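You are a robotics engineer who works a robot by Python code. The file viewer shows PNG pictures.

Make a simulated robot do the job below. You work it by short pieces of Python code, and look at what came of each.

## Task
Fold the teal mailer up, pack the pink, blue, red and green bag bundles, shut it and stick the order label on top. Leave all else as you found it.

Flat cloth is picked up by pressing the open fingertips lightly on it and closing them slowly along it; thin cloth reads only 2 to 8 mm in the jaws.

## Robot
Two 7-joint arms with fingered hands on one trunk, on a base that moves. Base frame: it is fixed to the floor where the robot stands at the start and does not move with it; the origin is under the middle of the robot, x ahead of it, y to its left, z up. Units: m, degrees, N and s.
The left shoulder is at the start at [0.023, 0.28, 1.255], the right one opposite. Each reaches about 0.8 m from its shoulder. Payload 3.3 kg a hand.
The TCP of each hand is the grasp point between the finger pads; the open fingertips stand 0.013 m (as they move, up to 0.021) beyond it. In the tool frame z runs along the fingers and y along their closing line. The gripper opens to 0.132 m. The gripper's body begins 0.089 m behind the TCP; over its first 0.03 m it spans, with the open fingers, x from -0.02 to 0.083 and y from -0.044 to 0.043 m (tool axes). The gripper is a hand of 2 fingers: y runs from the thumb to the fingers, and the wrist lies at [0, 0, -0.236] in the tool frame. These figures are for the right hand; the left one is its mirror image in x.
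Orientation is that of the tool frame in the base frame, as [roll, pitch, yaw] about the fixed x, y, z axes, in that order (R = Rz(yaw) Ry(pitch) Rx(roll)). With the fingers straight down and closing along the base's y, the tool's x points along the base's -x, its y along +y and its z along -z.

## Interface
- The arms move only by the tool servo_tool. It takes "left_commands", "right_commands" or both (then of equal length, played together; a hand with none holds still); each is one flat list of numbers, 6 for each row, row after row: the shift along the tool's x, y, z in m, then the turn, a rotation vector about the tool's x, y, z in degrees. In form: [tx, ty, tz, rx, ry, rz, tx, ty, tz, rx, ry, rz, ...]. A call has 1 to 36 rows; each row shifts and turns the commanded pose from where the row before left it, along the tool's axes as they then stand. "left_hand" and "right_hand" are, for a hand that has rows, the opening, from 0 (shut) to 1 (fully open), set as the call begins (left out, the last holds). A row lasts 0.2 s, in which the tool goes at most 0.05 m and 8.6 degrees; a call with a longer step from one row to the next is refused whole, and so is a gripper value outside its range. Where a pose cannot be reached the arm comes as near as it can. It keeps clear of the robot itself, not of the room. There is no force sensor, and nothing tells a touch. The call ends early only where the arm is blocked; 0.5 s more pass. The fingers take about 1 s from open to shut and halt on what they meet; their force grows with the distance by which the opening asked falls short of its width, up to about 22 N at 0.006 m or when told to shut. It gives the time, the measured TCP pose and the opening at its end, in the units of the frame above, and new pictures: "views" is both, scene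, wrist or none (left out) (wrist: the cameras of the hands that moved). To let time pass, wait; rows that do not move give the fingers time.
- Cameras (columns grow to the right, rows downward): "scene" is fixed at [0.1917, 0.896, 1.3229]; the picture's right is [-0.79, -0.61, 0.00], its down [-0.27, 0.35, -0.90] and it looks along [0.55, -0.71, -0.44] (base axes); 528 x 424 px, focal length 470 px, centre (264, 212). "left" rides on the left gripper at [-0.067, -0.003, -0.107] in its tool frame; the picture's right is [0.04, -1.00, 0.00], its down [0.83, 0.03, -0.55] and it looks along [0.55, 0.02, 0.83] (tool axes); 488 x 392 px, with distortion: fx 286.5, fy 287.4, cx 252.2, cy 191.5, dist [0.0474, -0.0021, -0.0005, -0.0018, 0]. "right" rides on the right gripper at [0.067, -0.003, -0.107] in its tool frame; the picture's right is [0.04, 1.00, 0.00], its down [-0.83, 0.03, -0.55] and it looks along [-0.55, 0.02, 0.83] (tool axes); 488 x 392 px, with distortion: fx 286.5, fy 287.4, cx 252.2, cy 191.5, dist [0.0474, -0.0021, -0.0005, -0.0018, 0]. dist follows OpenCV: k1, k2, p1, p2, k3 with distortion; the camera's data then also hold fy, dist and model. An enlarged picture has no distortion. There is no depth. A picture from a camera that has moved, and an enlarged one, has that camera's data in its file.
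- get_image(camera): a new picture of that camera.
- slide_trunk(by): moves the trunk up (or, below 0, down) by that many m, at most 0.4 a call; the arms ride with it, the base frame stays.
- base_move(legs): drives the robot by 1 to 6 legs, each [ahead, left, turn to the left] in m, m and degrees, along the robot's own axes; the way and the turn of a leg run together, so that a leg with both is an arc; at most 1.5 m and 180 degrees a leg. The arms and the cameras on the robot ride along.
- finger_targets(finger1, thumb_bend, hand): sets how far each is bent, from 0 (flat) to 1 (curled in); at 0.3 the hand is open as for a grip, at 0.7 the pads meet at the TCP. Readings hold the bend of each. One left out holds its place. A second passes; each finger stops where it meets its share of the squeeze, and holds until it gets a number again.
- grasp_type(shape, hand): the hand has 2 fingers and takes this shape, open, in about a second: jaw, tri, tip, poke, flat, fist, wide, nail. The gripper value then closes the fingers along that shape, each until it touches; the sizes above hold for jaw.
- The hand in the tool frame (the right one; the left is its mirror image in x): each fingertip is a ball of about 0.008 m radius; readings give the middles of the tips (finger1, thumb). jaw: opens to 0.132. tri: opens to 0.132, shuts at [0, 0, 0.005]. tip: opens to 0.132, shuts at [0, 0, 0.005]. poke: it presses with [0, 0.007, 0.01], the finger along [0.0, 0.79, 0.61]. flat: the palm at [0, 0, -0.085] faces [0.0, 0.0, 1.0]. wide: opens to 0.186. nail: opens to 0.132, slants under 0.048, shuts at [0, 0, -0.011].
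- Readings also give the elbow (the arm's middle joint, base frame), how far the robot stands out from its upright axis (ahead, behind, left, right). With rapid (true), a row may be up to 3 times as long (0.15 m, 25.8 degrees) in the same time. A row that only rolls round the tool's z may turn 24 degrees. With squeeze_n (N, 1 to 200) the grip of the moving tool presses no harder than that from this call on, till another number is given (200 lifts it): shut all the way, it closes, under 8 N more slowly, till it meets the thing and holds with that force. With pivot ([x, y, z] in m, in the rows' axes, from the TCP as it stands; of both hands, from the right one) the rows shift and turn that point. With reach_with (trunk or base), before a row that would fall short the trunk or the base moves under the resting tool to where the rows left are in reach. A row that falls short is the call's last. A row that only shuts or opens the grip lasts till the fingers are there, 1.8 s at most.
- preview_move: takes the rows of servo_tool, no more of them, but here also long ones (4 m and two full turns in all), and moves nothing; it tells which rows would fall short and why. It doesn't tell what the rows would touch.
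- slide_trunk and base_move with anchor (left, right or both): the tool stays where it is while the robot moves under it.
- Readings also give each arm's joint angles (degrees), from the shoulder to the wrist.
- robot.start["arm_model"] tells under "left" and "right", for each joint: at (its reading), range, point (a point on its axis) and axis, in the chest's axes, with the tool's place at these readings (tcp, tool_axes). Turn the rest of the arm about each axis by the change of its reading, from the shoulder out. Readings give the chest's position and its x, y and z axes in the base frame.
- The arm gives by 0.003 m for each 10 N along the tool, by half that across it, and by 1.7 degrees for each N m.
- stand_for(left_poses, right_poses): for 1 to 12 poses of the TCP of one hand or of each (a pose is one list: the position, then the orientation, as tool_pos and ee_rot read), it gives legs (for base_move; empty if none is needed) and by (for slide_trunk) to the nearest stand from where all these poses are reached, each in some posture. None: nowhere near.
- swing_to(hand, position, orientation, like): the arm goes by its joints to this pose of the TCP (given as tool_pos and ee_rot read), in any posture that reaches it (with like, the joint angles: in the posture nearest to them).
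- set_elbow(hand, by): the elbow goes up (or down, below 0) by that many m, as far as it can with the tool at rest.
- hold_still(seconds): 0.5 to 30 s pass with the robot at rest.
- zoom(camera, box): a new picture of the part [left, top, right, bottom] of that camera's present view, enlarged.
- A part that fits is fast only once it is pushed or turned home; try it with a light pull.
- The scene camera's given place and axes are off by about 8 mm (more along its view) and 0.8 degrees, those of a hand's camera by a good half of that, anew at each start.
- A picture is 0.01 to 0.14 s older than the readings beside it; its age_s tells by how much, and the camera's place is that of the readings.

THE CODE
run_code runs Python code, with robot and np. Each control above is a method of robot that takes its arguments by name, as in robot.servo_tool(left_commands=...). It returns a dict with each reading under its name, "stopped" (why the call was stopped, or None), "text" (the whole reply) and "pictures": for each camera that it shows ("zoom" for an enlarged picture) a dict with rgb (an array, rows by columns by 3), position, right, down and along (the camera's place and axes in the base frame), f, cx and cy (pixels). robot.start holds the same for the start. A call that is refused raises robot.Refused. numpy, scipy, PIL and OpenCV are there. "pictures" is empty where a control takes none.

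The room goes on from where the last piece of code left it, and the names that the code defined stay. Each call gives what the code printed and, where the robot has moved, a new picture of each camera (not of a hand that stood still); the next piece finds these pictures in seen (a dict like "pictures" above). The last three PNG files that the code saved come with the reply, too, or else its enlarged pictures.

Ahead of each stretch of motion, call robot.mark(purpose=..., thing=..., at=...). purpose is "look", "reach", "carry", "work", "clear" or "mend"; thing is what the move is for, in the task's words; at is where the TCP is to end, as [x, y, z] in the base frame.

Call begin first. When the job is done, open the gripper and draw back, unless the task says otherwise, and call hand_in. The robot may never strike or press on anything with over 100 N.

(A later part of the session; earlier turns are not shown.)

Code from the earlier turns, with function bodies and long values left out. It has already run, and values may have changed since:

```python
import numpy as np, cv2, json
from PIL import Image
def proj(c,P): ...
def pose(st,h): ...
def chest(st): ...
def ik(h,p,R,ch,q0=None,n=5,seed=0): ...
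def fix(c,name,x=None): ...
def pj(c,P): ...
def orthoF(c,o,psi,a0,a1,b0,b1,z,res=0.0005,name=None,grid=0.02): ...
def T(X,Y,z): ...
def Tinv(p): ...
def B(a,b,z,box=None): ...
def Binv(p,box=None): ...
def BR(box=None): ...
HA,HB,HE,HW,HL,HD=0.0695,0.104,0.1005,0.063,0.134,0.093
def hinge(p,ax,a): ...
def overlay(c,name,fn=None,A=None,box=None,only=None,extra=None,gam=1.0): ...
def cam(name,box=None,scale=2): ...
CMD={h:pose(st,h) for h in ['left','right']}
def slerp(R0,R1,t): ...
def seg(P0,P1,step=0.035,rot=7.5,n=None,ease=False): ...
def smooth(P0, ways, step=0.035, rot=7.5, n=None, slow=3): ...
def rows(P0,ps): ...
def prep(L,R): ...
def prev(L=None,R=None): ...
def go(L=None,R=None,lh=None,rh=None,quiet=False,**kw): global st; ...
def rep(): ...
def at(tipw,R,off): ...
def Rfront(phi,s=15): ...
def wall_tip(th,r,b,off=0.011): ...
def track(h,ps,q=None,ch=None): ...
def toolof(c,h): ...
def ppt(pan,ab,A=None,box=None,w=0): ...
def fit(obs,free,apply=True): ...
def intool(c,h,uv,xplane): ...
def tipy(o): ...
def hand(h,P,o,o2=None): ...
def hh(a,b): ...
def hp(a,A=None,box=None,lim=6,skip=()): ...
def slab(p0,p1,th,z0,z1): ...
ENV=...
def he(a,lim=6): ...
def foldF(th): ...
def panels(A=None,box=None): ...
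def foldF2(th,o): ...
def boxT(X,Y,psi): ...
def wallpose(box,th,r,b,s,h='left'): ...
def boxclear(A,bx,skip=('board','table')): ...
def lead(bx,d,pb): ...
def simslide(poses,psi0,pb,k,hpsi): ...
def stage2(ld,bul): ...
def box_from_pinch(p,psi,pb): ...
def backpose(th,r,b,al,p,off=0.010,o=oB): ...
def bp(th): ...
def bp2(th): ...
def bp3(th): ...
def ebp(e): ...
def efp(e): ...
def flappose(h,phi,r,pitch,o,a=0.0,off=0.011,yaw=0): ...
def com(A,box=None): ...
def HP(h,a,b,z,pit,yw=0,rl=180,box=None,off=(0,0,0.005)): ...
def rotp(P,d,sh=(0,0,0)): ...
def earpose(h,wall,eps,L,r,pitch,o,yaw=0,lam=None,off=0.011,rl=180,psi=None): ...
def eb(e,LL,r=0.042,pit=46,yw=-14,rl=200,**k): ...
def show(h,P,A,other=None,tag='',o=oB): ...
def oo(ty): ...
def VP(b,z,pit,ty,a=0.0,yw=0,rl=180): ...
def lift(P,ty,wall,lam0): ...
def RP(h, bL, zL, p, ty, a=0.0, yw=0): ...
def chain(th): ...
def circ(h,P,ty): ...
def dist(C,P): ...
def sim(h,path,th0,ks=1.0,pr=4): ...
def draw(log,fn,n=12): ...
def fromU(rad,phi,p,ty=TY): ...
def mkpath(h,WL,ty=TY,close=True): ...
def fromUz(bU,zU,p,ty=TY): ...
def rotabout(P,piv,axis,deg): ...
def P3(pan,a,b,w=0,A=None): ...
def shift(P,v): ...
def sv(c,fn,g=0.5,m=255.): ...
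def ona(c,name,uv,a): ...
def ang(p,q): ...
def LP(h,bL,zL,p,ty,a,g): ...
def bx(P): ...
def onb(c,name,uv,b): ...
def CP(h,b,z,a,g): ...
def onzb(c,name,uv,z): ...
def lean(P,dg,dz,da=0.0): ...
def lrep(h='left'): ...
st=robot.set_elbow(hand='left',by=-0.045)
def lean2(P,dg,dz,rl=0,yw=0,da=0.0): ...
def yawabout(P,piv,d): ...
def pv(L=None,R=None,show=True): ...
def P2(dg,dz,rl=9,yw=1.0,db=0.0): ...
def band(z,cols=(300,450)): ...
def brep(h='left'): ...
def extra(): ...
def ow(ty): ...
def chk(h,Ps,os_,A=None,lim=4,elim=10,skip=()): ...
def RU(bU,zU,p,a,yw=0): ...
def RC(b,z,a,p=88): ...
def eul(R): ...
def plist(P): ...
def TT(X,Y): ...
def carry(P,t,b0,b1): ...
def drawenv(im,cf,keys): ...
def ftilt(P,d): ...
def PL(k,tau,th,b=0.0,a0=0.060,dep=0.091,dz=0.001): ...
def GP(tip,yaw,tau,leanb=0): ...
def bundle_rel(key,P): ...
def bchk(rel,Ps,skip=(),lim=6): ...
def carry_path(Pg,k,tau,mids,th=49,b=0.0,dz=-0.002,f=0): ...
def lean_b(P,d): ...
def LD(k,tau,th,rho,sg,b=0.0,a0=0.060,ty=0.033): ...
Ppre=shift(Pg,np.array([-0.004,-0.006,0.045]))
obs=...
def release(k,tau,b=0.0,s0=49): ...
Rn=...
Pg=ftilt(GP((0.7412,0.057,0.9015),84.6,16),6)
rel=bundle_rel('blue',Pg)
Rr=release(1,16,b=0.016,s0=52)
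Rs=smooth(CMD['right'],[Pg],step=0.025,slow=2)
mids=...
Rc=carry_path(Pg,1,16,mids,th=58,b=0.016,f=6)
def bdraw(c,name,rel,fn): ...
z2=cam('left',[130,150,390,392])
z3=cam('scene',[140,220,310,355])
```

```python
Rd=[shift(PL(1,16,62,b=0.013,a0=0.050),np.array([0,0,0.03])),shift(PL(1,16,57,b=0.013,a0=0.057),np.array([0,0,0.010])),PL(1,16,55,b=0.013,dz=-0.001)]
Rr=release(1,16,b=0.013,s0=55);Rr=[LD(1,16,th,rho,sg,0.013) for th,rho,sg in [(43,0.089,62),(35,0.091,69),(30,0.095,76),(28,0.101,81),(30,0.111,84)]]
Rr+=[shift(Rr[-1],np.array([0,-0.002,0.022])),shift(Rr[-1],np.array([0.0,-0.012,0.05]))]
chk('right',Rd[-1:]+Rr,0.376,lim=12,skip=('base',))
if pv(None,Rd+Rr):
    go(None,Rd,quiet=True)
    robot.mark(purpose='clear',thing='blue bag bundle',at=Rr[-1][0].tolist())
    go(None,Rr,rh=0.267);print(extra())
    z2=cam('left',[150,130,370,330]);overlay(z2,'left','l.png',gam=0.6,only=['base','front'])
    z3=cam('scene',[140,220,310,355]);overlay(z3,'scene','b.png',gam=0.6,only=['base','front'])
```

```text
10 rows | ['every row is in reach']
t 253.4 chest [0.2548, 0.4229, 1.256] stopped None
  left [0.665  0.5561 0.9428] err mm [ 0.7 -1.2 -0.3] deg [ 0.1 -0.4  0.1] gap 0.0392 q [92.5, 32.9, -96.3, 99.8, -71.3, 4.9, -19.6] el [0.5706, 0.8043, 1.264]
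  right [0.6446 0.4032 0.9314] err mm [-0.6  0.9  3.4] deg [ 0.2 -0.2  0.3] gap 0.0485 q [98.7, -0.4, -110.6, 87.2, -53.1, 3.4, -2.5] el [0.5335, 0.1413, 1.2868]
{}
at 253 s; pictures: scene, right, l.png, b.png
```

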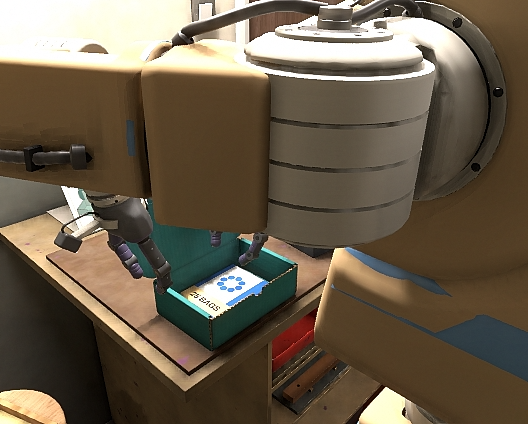

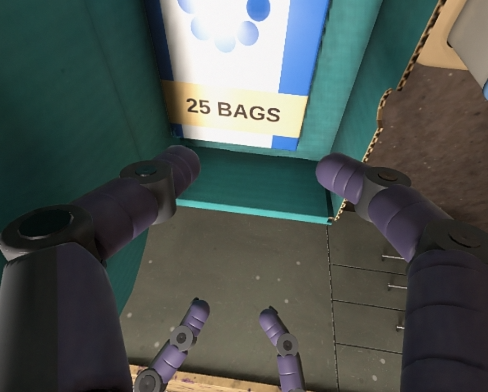

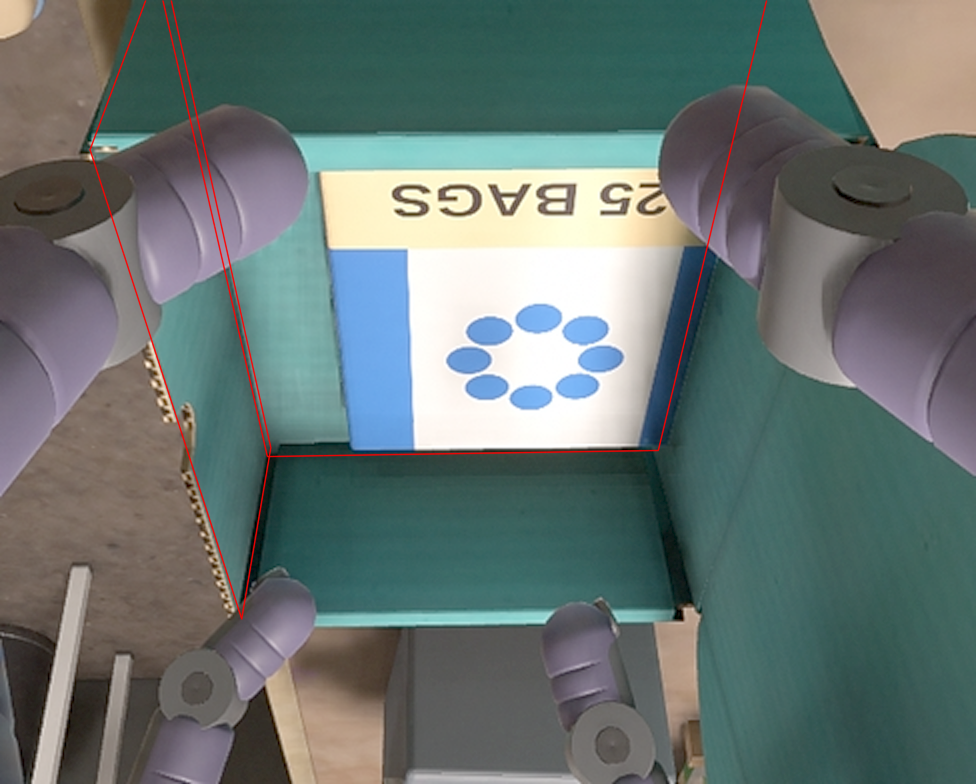

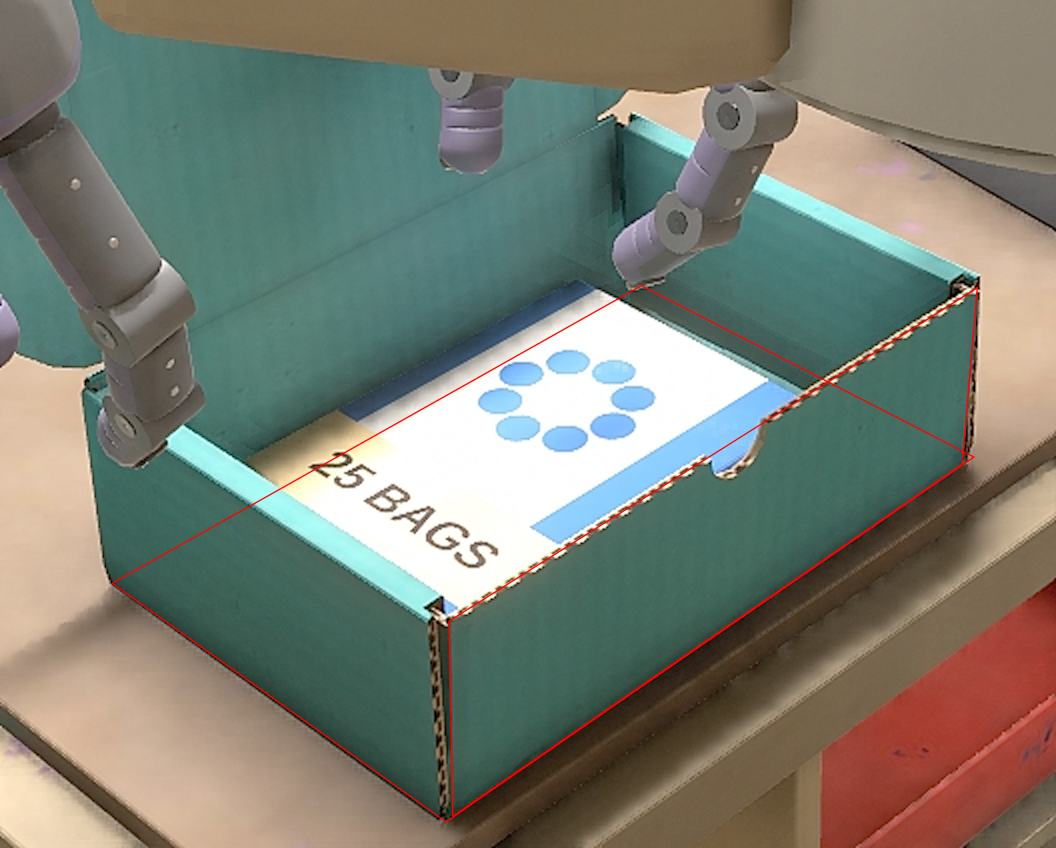

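```python
Pg=GP((0.882,0.0615,0.904),-5.4,37)
Ppre=shift(Pg,np.array([-0.022,0.002,0.045]))
Rn=smooth(CMD['right'],[(CMD['right'][0]+np.array([0.0,-0.15,0.05]),slerp(CMD['right'][1],Pg[1],0.3)),(np.array([0.73,0.10,0.99]),slerp(CMD['right'][1],Pg[1],0.8)),Ppre],step=0.045,rot=8,slow=2)
print(len(Rn));chk('right',Rn,0.376,lim=12);print(he(hand('right',Pg,0.16),lim=15))
if pv(None,Rn+[Pg]):
    robot.mark(purpose='reach',thing='red bag bundle',at=Pg[0].tolist())
    go(None,Rn,rh=0.125);print(extra())
    c3=cam('right');cf=fix(c3,'right');im=(255*(c3['rgb']/255.)**0.7).astype(np.uint8).copy();drawenv(im,cf,['black','red','green','purple']);Image.fromarray(im).save('r.png')
```

```text
14
[('red', 'f1 tip', 6), ('black', 'th l1', 3)]
15 rows | ['every row is in reach']
t 257.2 chest [0.2554, 0.4218, 1.2549] stopped None
  left [0.6652 0.5548 0.9435] err mm [ 0.9 -2.5  0.4] deg [ 0.2 -0.4  0.1] gap 0.0392 q [92.9, 33.0, -96.1, 100.1, -71.6, 5.1, -19.3] el [0.5686, 0.8086, 1.2628]
  right [0.8573 0.0638 0.953 ] err mm [0.3 0.  0. ] deg [ 0.1 -0.1  0.4] gap 0.0234 q [92.0, 29.9, -107.3, 66.4, -45.0, -14.6, 35.0] el [0.4933, -0.0037, 1.2542]
{}
at 257 s; pictures: scene, right, r.png
```

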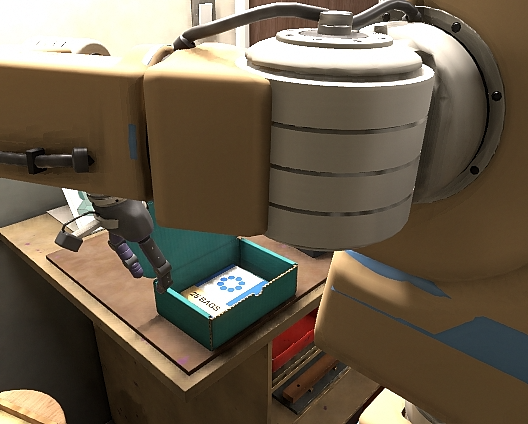

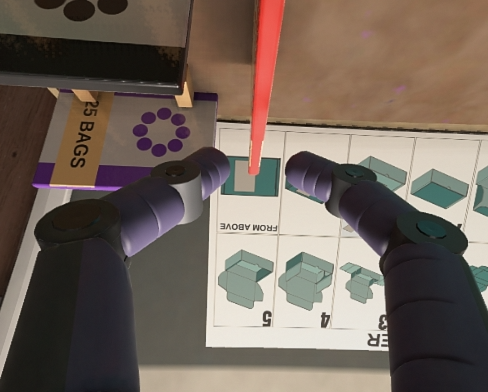

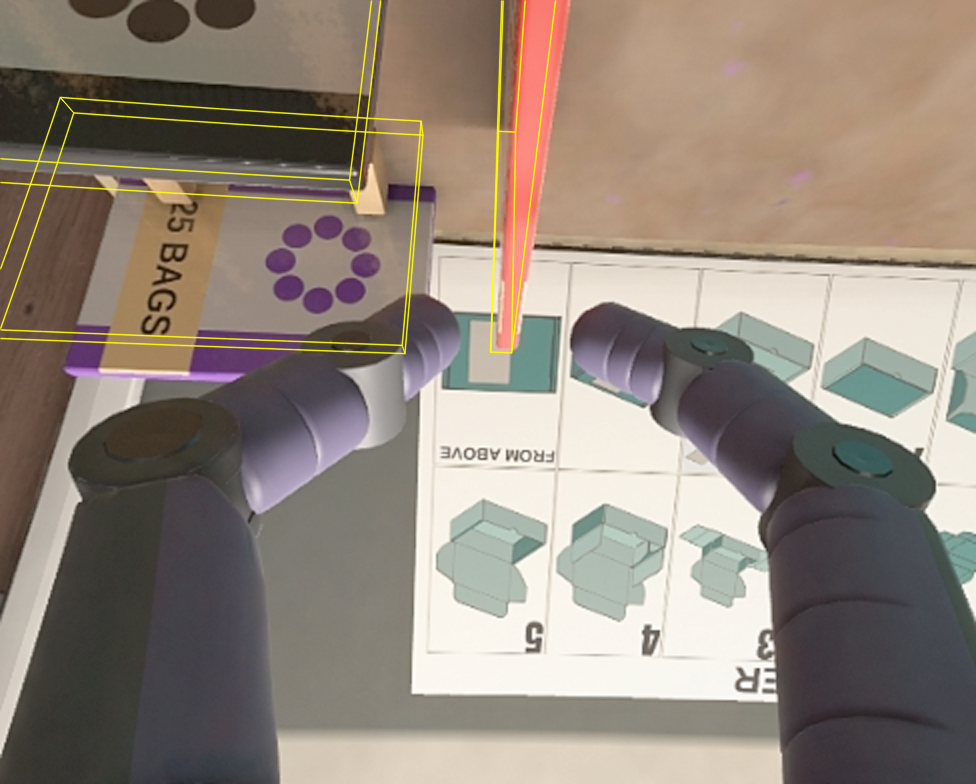

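```python
import inspect
import dis
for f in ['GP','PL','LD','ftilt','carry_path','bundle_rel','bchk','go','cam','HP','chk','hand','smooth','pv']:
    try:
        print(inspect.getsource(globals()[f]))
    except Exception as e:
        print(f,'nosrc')
c=cam('right'); 
cs=cam('scene'); cl=cam('left')
print(type(c), c.keys() if hasattr(c,'keys') else None)
```

```text
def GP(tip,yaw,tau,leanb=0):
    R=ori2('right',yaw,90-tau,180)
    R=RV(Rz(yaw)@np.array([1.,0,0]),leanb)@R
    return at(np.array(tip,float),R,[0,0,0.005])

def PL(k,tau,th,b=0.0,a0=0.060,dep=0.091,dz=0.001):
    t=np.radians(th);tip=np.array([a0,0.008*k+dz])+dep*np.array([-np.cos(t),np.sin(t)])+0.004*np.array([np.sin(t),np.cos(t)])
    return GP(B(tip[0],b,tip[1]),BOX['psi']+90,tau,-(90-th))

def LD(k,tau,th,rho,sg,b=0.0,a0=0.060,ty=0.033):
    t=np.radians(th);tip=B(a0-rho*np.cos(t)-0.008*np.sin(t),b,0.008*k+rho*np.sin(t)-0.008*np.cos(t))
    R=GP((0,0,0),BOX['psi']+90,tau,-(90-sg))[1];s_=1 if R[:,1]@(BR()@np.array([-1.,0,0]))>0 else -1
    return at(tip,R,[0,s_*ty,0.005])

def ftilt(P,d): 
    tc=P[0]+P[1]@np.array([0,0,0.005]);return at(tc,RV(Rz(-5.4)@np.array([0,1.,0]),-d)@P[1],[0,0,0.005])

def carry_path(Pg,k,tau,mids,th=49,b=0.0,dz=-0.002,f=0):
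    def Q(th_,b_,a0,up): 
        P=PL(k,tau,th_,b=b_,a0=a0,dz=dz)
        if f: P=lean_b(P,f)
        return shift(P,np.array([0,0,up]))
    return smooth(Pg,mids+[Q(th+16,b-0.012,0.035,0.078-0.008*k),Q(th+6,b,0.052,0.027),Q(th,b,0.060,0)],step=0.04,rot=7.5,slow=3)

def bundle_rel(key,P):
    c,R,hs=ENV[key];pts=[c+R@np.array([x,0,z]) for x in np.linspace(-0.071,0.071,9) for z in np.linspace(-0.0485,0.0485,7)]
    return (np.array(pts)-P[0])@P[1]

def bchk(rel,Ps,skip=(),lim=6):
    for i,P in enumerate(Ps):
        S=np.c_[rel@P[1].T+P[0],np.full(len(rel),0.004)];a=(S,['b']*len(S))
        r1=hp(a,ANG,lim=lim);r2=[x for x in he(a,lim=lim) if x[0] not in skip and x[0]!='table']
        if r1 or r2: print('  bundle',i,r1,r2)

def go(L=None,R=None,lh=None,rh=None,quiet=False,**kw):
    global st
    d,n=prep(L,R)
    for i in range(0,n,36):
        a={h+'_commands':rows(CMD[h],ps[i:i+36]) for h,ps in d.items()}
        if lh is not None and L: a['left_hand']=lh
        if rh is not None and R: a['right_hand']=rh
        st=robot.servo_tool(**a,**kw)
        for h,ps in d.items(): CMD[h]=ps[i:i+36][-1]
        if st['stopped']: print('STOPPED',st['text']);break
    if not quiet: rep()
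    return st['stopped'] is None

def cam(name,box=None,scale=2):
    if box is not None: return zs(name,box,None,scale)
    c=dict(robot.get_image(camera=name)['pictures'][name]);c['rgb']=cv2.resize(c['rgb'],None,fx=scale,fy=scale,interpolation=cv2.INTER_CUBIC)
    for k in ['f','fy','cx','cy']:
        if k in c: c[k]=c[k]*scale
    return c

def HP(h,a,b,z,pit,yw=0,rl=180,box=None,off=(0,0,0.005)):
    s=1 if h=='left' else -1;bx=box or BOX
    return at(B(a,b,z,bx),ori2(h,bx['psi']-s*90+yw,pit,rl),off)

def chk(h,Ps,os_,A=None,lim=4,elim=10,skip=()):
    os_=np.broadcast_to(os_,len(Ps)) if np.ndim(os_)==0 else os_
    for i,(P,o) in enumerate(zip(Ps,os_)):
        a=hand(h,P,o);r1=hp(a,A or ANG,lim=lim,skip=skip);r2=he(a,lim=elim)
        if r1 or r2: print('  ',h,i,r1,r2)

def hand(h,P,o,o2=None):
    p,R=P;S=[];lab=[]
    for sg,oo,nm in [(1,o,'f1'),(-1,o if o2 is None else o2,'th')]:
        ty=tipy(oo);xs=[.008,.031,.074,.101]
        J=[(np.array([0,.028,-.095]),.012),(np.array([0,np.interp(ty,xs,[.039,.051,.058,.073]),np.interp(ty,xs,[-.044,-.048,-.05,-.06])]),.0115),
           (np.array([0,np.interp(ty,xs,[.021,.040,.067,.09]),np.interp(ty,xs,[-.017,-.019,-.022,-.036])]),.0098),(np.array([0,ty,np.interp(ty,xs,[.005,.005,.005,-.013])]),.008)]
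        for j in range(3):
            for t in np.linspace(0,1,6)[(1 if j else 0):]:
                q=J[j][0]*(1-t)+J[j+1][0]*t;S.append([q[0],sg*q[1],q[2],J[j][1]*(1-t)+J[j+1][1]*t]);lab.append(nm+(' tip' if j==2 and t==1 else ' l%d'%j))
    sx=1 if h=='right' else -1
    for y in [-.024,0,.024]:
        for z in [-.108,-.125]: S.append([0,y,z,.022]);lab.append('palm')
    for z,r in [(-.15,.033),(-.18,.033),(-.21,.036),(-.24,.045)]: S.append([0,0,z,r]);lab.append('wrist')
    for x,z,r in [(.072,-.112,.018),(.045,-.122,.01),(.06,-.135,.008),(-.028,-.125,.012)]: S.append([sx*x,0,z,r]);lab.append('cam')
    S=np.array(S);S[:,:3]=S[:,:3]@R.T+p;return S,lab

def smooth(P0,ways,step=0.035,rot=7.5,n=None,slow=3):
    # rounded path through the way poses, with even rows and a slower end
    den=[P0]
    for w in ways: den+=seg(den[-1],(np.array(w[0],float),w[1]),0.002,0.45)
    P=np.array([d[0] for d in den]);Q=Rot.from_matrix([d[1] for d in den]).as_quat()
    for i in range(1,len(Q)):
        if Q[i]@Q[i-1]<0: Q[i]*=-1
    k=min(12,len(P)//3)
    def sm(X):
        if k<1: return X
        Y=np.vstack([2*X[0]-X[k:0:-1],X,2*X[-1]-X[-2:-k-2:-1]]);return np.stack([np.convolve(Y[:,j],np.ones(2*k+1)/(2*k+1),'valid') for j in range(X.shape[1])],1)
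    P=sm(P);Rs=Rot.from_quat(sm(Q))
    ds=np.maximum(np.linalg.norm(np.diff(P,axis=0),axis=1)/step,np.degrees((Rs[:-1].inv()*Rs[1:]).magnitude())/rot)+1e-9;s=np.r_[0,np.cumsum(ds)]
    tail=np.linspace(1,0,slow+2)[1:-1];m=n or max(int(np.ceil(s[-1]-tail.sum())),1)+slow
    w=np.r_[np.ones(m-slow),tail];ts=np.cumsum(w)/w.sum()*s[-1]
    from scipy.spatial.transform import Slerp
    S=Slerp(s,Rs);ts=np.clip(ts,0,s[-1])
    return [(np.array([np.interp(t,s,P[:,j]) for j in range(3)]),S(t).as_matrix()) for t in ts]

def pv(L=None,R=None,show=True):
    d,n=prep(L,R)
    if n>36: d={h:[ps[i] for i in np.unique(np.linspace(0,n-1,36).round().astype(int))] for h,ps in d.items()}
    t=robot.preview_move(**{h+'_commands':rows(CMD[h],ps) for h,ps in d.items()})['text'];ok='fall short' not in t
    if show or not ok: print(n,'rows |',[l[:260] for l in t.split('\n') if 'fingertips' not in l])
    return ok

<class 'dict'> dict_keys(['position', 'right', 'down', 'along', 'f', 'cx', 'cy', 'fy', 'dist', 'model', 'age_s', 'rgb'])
at 257 s; pictures: none, as the robot has not moved
```

```python
from PIL import Image
Image.fromarray(c['rgb']).save('a.png');Image.fromarray(cs['rgb']).save('b.png');Image.fromarray(cl['rgb']).save('c.png')
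```

```text
at 257 s; pictures: a.png, b.png, c.png
```

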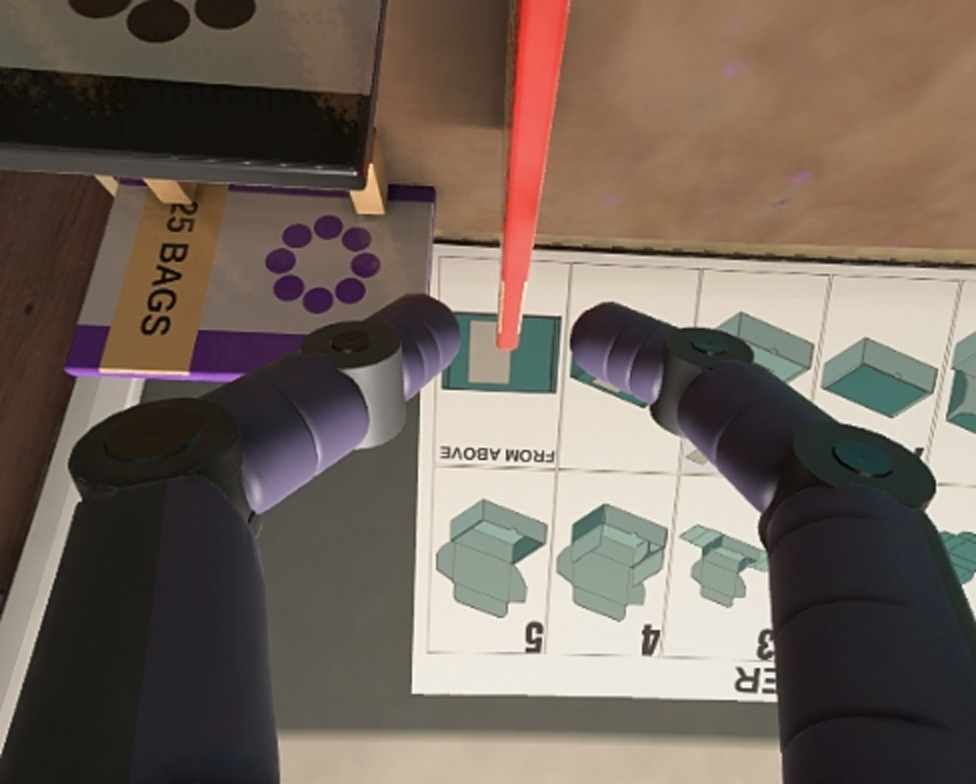

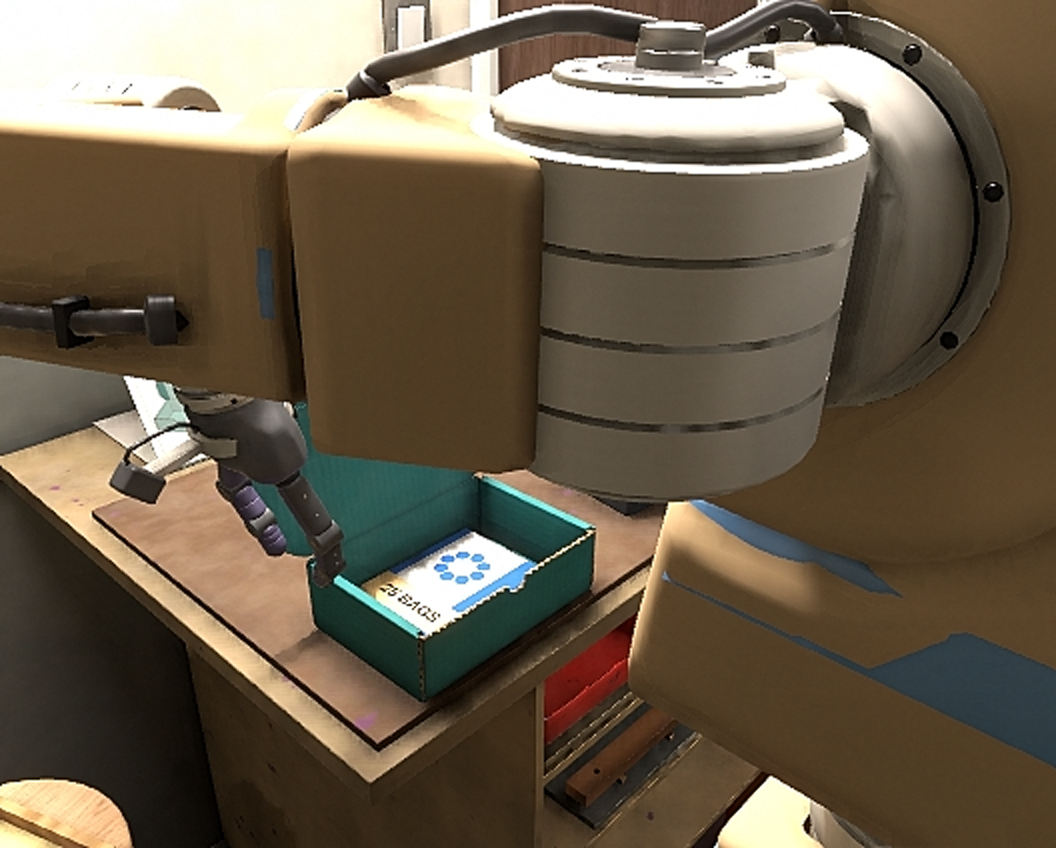

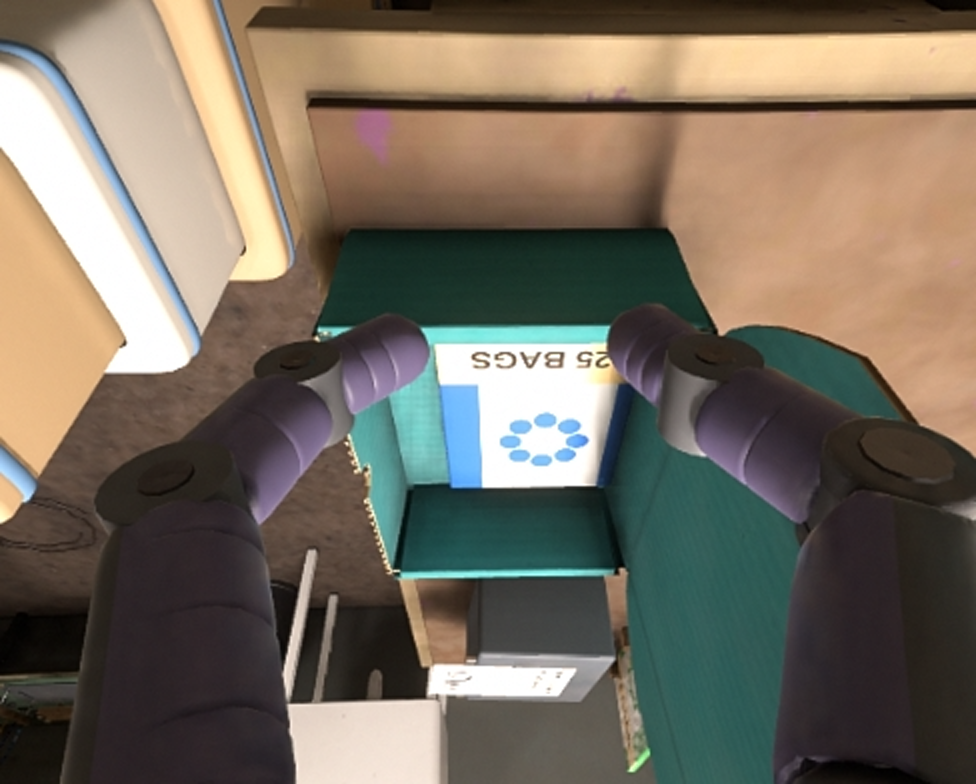

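```python
c0,R0,h0=ENV['red'];ENV['red']=(np.array([0.873,0.0645,0.8625]),R0,h0)
Pg=GP((0.882,0.0632,0.904),-5.4,37)
Rd=smooth(CMD['right'],[Pg],step=0.025,slow=2)
print(len(Rd));chk('right',Rd,0.125*0.186/0.132,elim=8)
rel=bundle_rel('red',Pg)
mids=[shift(Pg,np.array([0,0.0,0.045])),GP((0.83,0.105,1.005),15,37),GP((0.71,0.17,1.02),62,37),GP((0.635,0.27,1.015),84,37,-6)]
path=carry_path(Pg,2,37,mids,th=55,b=0.010,dz=-0.001)
print(len(path))
bchk(rel,path,skip=('red','blue','pink'),lim=12)
chk('right',path,0.03,lim=8)
pv(None,Rd+path)
```

```text
4
   right 1 [] [('red', 'f1 tip', 7)]
   right 2 [] [('red', 'f1 tip', 7), ('black', 'th l1', 5)]
   right 3 [] [('red', 'f1 tip', 7), ('black', 'th l1', 3)]
20
  bundle 10 [('dr', 'b', 0)] []
  bundle 17 [('back', 'b', 12)] []
  bundle 18 [('back', 'b', 6)] []
  bundle 19 [('back', 'b', 3)] []
24 rows | ['every row is in reach']
at 257 s; pictures: scene
```

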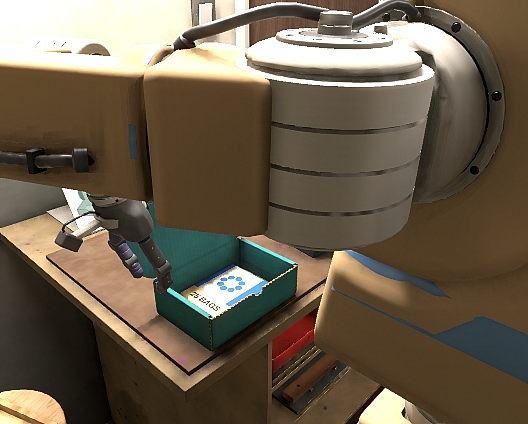

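```python
Pg=GP((0.884,0.0637,0.9045),-5.4,37)
Rd=smooth(CMD['right'],[Pg],step=0.025,slow=2)
print(len(Rd));chk('right',Rd,0.125*0.186/0.132,elim=9)
rel=bundle_rel('red',Pg)
mids=[shift(Pg,np.array([0,0.0,0.045])),GP((0.82,0.095,1.01),18,37),GP((0.685,0.145,1.02),66,37),GP((0.625,0.25,1.015),85,37,-6)]
path=carry_path(Pg,2,37,mids,th=55,b=0.012,dz=-0.001)
print(len(path))
bchk(rel,path,skip=('red','blue','pink'),lim=25)
chk('right',path,0.03,lim=10)
print(pv(None,Rd+path))
```

```text
4
   right 1 [] [('red', 'f1 tip', 8)]
   right 2 [] [('red', 'f1 tip', 8), ('black', 'th l1', 7)]
   right 3 [] [('red', 'th tip', 8), ('black', 'th l1', 5)]
21
  bundle 15 [('or', 'b', 25), ('sr', 'b', 23)] []
  bundle 16 [('ebr', 'b', 20), ('or', 'b', 17), ('sr', 'b', 15), ('ir', 'b', 17)] []
  bundle 17 [('back', 'b', 21), ('lid', 'b', 21), ('ebr', 'b', 19), ('or', 'b', 22), ('sr', 'b', 16), ('ir', 'b', 15)] []
  bundle 18 [('back', 'b', 11), ('lid', 'b', 21), ('ebl', 'b', 24), ('sl', 'b', 23), ('il', 'b', 21), ('ebr', 'b', 24), ('sr', 'b', 22), ('ir', 'b', 20)] []
  bundle 19 [('base', 'b', 22), ('back', 'b', 5), ('ebl', 'b', 23), ('sl', 'b', 21), ('il', 'b', 19), ('ebr', 'b', 25), ('sr', 'b', 23), ('ir', 'b', 21)] []
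  bundle 20 [('base', 'b', 14), ('back', 'b', 2), ('ebl', 'b', 23), ('sl', 'b', 21), ('il', 'b', 19), ('ebr', 'b', 25), ('sr', 'b', 23), ('ir', 'b', 21)] [('board', 'b', 17)]
25 rows | ['every row is in reach']
True
at 257 s; pictures: scene
```

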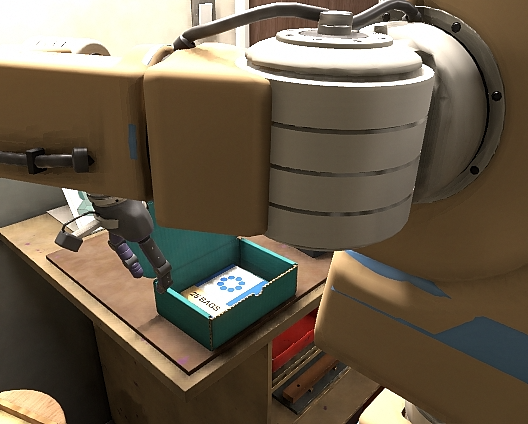

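```python
robot.mark(purpose='reach',thing='red bag bundle',at=[float(x) for x in Pg[0]])
if pv(None,Rd,show=False):
    go(None,Rd,quiet=True)
    go(None,[Pg],rh=0.0,squeeze_n=18)
c=cam('right');sv(c,'a.png',0.8)
```

```text
t 260.5 chest [0.2556, 0.4219, 1.2549] stopped None
  left [0.6652 0.5549 0.9435] err mm [ 0.9 -2.4  0.4] deg [ 0.2 -0.4  0.1] gap 0.0392 q [92.9, 33.0, -96.1, 100.2, -71.6, 5.0, -19.2] el [0.5686, 0.8086, 1.2628]
  right [0.8797 0.0636 0.9091] err mm [-1.3 -0.4  0.6] deg [0.2 0.1 0.3] gap 0.0042 q [85.3, 22.4, -108.6, 49.9, -38.4, -9.4, 29.3] el [0.5099, 0.0288, 1.2186]
at 261 s; pictures: scene, right, a.png
```

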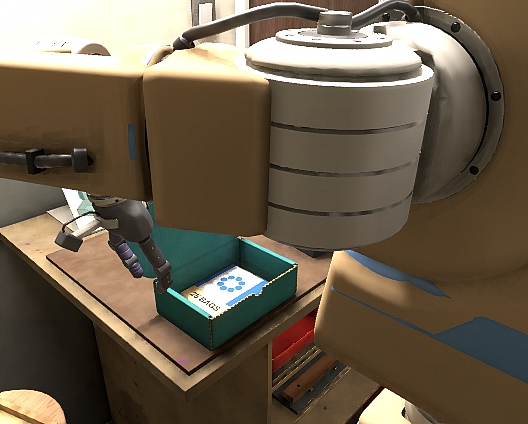

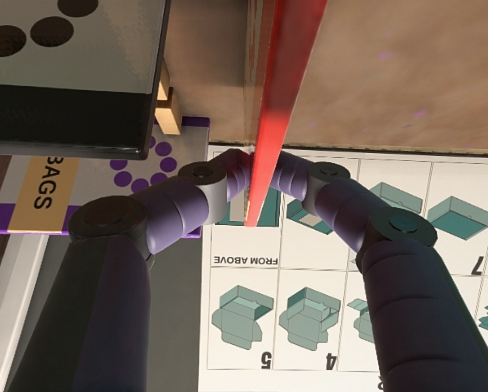

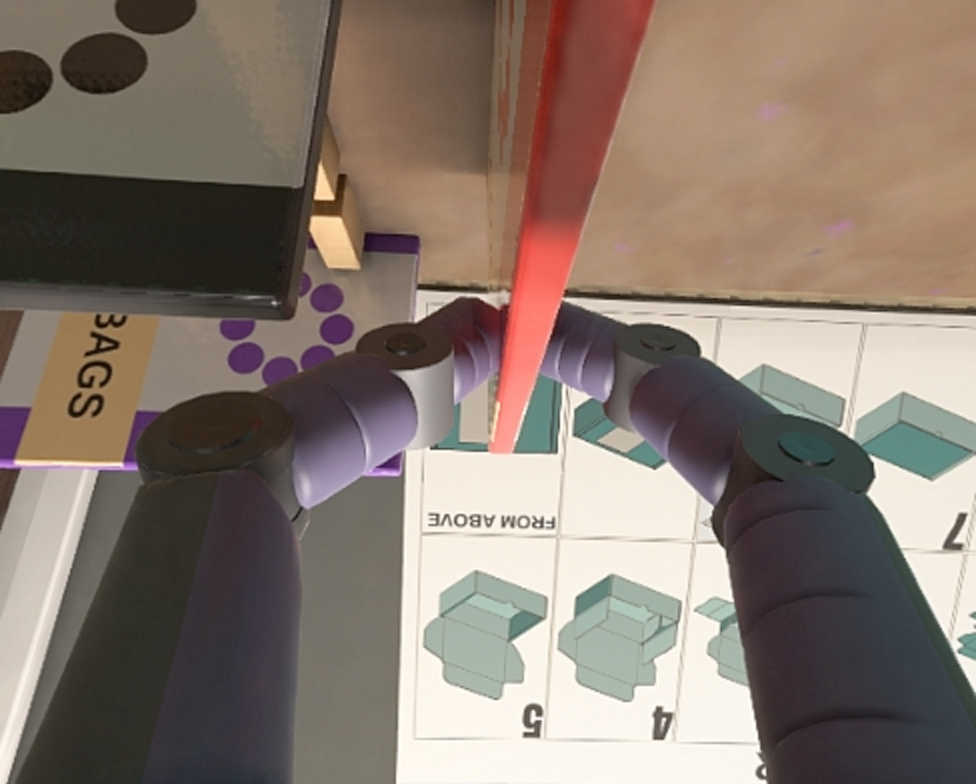

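```python
robot.mark(purpose='carry',thing='red bag bundle',at=[float(x) for x in path[-1][0]])
if pv(None,path[:16],show=False):
    go(None,path[:16])
cl=cam('left',[130,110,390,350],2);cs=cam('scene',[140,180,330,360],2)
def showb(c,name,fn,rel,P):
    im=overlay(c,name,None,only=['base','front','back','il','ir'],gam=0.8);cf=fix(c,name)
    ex=rel.reshape(9,7,3);cor=np.array([ex[0,0],ex[-1,0],ex[-1,-1],ex[0,-1]]);m=cor.mean(0)
    u=(cor[1]-cor[0])/0.142;v=(cor[3]-cor[0])/0.097
    cor=np.array([m+sx*0.0743*u+sz*0.0525*v for sx,sz in [(-1,-1),(1,-1),(1,1),(-1,1)]])@P[1].T+P[0]
    cv2.polylines(im,[np.round((proj(cf,cor)-0.5)*16).astype(np.int32)],True,(255,255,0),1,cv2.LINE_AA,4)
    Image.fromarray(im).save(fn)
Pn=pose(st,'right') if 'h' in inspect.signature(pose).parameters else None
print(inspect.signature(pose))
showb(cl,'left','a.png',rel,CMD['right']);showb(cs,'scene','b.png',rel,CMD['right'])
```

```text
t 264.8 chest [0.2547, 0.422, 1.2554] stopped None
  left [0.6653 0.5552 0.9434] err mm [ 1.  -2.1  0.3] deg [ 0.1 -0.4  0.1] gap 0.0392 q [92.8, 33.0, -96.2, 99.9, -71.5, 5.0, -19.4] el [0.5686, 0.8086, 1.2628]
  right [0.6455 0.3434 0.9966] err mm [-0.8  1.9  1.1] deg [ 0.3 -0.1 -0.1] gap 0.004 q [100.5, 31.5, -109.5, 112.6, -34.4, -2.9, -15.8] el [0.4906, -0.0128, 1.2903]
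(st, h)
at 265 s; pictures: scene, right, a.png, b.png
```

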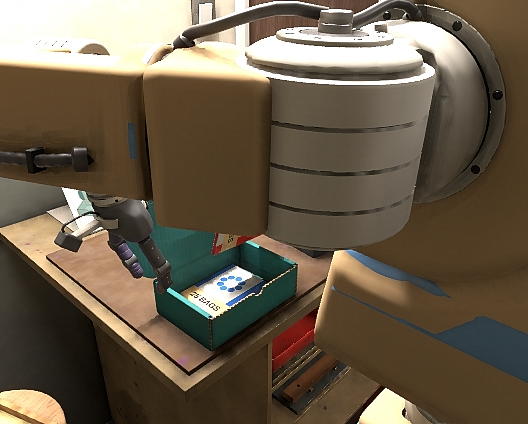

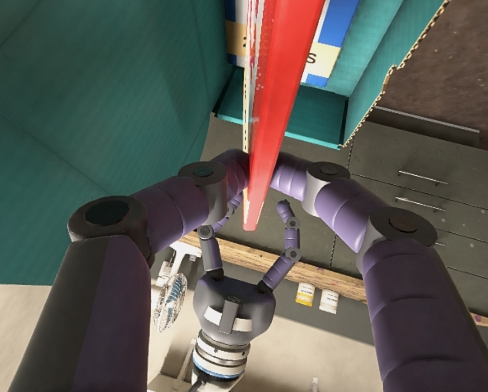

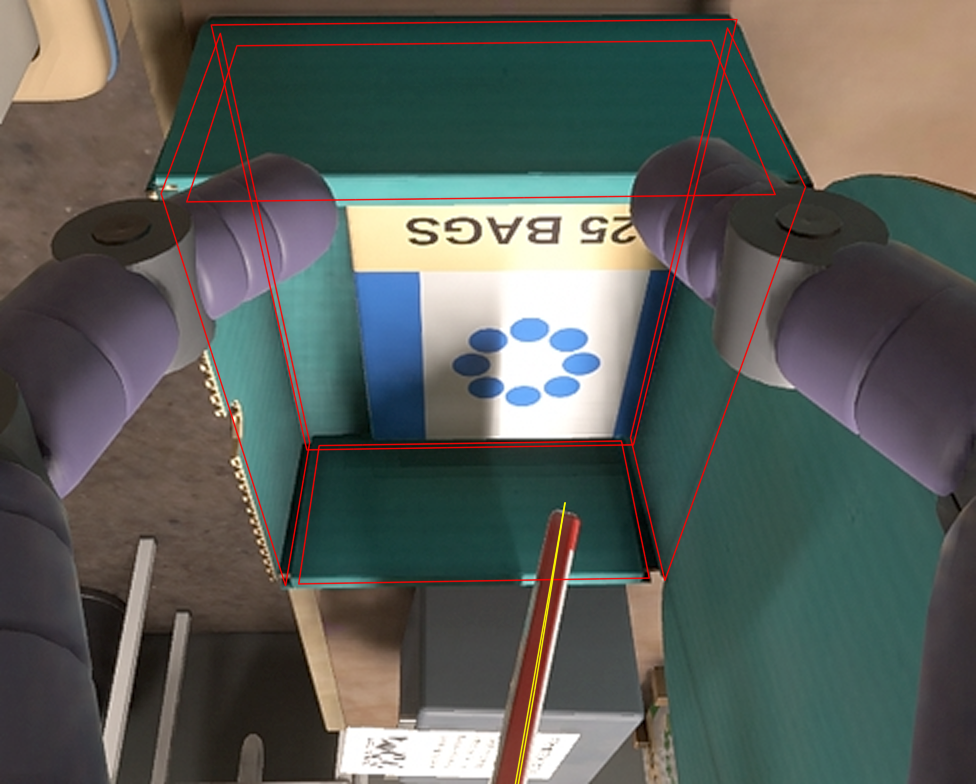

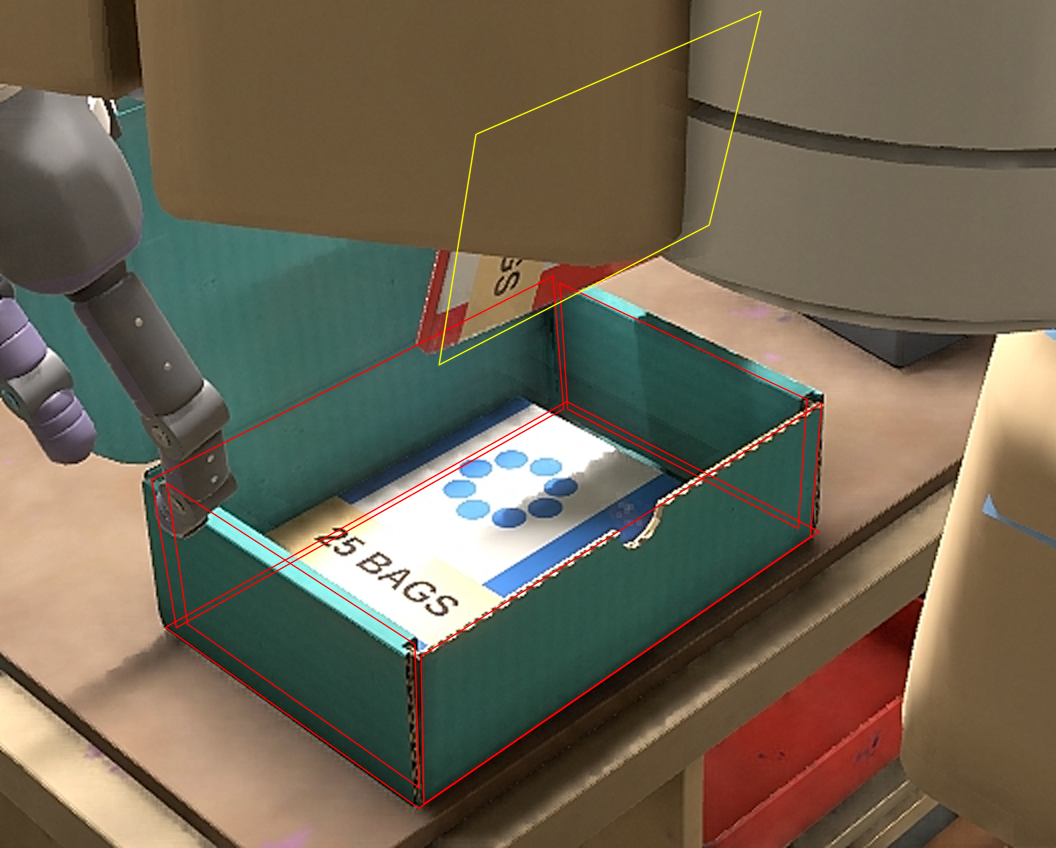

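```python
if pv(None,path[16:],show=False):
    go(None,path[16:])
cl=cam('left',[130,110,390,350],2);cs=cam('scene',[140,180,330,360],2)
showb(cl,'left','a.png',rel,CMD['right']);showb(cs,'scene','b.png',rel,CMD['right'])
rl_=[LD(2,37,th,rho,sg,0.012) for th,rho,sg in [(43,.089,62),(35,.091,69),(30,.095,76),(28,.101,81),(30,.111,84)]]
rl_+=[shift(rl_[-1],np.array([0,0,0.022])),shift(rl_[-1],np.array([0,0,0.05]))]
chk('right',rl_,0.267*0.186/0.132,lim=8)
for P in rl_: print(np.round(Binv(P[0]),4))
```

```text
t 266.2 chest [0.2537, 0.4227, 1.2543] stopped None
  left [0.6643 0.5571 0.9434] err mm [ 0.  -0.2  0.3] deg [ 0.1 -0.4  0.1] gap 0.0392 q [92.9, 33.0, -96.1, 100.0, -71.6, 5.2, -19.3] el [0.5699, 0.8068, 1.2619]
  right [0.6613 0.4111 0.9106] err mm [-0.2  0.8  2.3] deg [ 0.  -0.2  0.3] gap 0.004 q [83.4, 18.0, -118.2, 107.7, -11.7, -35.7, -39.4] el [0.5143, 0.0479, 1.2055]
[0.0167 0.009  0.0899]
[0.0102 0.009  0.0772]
[0.0048 0.009  0.0684]
[-0.001   0.009   0.0655]
[-0.0077  0.009   0.072 ]
[-0.0077  0.009   0.094 ]
[-0.0077  0.009   0.122 ]
at 266 s; pictures: scene, right, a.png, b.png
```

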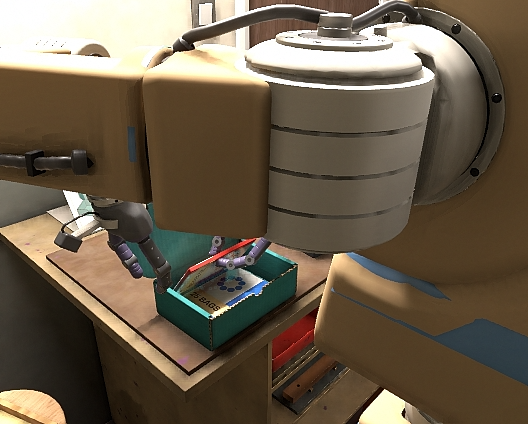

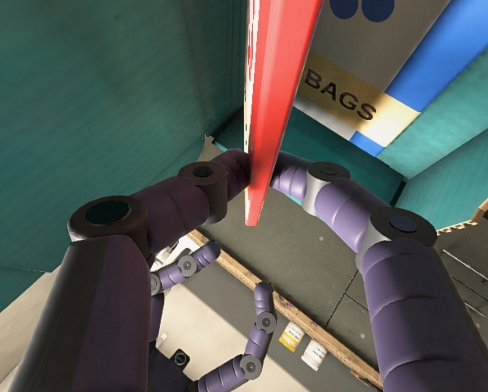

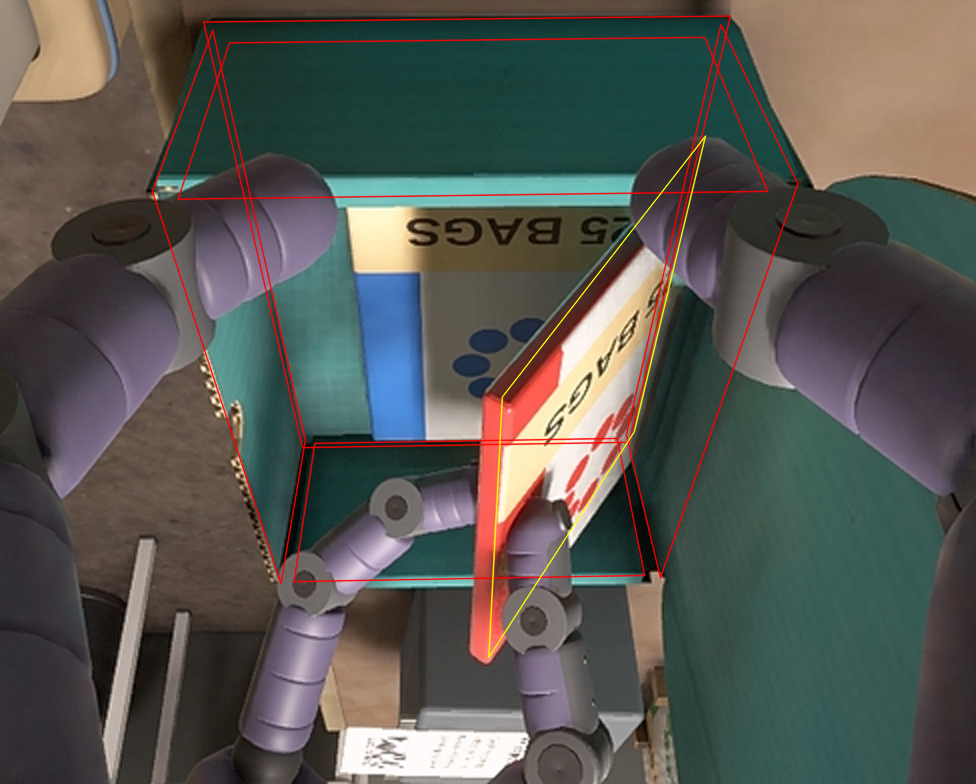

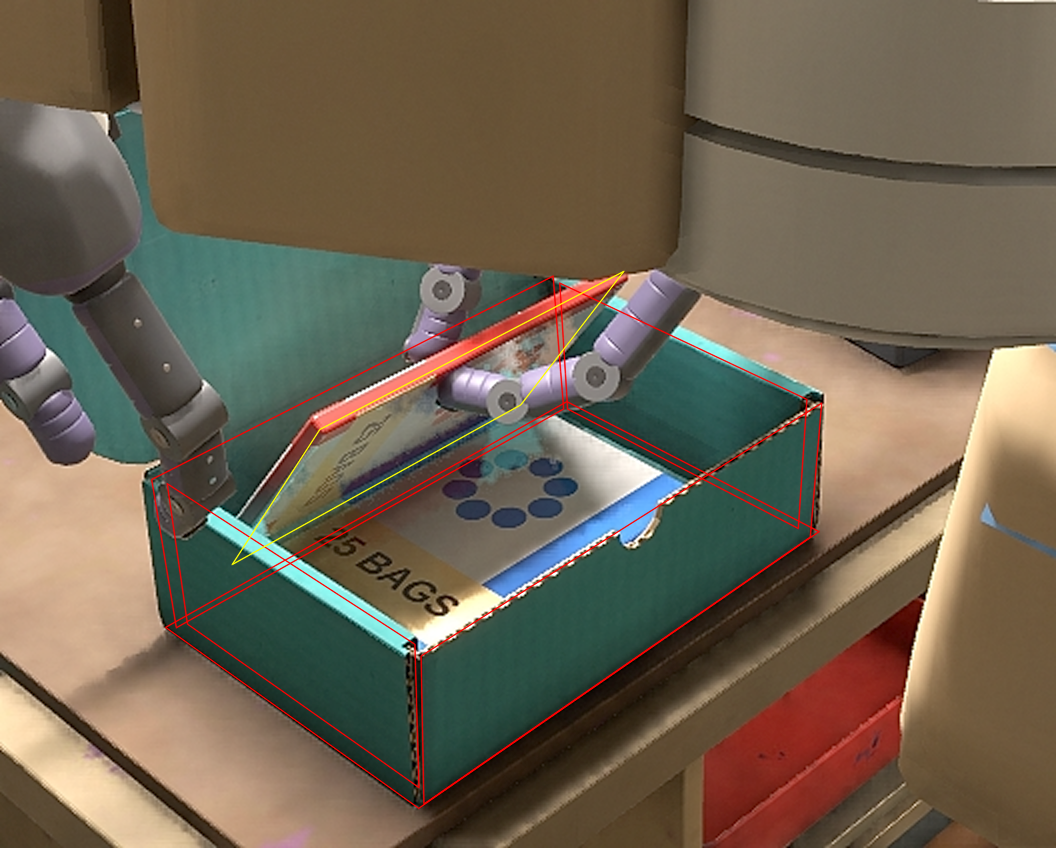

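```python
c0,R0,h0=ENV['green'];ENV['green']=(c0+np.array([-0.0015,0,0]),R0,h0)
for k in ['pink','blue','red']:
    if k in ENV: ENV_old=globals().get('ENV_old',{});ENV_old[k]=ENV.pop(k)
for f_,tau in [(15,10),(12,15),(10,20),(8,25),(5,30)]:
    Pg_=ftilt(GP((0.7545,-0.0365,0.902),84.4,tau),f_)
    q=ik('right',Pg_[0],Pg_[1],chest(st),q0=st['right_joints'] if 'right_joints' in st else None) if False else None
    pre=shift(Pg_,-Pg_[1][:,2]*0.05)
    way=smooth(rl_[-1],[GP((0.638,0.24,0.985),85,28),GP((0.70,0.07,0.985),85,tau),pre],step=0.045,slow=2)
    dn=smooth(pre,[Pg_],step=0.025,slow=2)
    print(f_,tau,len(way));pv(None,rl_+way+dn)
```

```text
15 10 12
23 rows | ['every row is in reach']
12 15 12
23 rows | ['every row is in reach']
10 20 13
24 rows | ['every row is in reach']
8 25 13
24 rows | ['every row is in reach']
5 30 13
24 rows | ['right hand would fall short: row 19, 20 (row 19: joint 3 at its end (1 is at the shoulder); short by 0.027 m and 1.0 degrees; the last pose is in reach with the trunk moved by -0.1 m; with reach_with the robot looks for a place from which the rows are in reach']
at 266 s; pictures: scene
```

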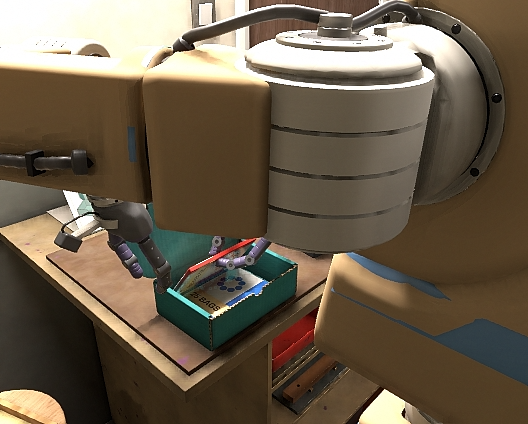

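```python
f_,taug=12,18
Pgg=ftilt(GP((0.7545,-0.0365,0.9025),84.4,taug),f_)
pre=shift(Pgg,-Pgg[1][:,2]*0.05)
way=smooth(rl_[-1],[GP((0.638,0.24,0.985),85,28),GP((0.70,0.07,0.985),85,taug),pre],step=0.045,slow=2)
dn=smooth(pre,[Pgg],step=0.025,slow=2)
chk('right',way,0.267*0.186/0.132,lim=15,elim=15);chk('right',dn,0.16*0.186/0.132,lim=15,elim=15)
P0g=GP((0.7545,-0.0365,0.9025),84.4,taug)
relg=bundle_rel('green',P0g)
midsg=[shift(Pgg,np.array([-0.002,0,0.05])),ftilt(GP((0.715,0.01,1.01),84.6,taug),6),GP((0.655,0.14,1.02),85,taug),GP((0.628,0.26,1.015),85,taug,-6)]
pathg=carry_path(Pgg,3,taug,midsg,th=55,b=0.003,dz=-0.001)
bchk(relg,pathg,skip=('green',),lim=15);chk('right',pathg,0.03,lim=12)
rg_=[LD(3,taug,th,rho,sg,0.003) for th,rho,sg in [(43,.089,62),(35,.091,69),(30,.095,76),(28,.101,81),(30,.111,84)]]
rg_+=[shift(rg_[-1],np.array([0,0,0.022])),shift(rg_[-1],np.array([0,0,0.05]))]
print('rel');chk('right',rg_,0.267*0.186/0.132,lim=12)
print(pv(None,rl_+way+dn));print(pv(None,rl_+way+dn+pathg+rg_))
aL=hand('left',CMD['left'],0.3)
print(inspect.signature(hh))
print([hh(aL,hand('right',P,0.37)) for P in [pathg[-1]]+rg_[:3]])
```

```text
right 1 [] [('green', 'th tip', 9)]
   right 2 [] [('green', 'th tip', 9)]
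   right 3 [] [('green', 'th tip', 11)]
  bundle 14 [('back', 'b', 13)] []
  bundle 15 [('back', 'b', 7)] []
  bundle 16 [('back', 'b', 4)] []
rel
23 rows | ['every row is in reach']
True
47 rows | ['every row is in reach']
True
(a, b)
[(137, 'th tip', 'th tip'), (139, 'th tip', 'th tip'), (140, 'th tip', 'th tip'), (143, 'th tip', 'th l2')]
at 266 s; pictures: scene
```

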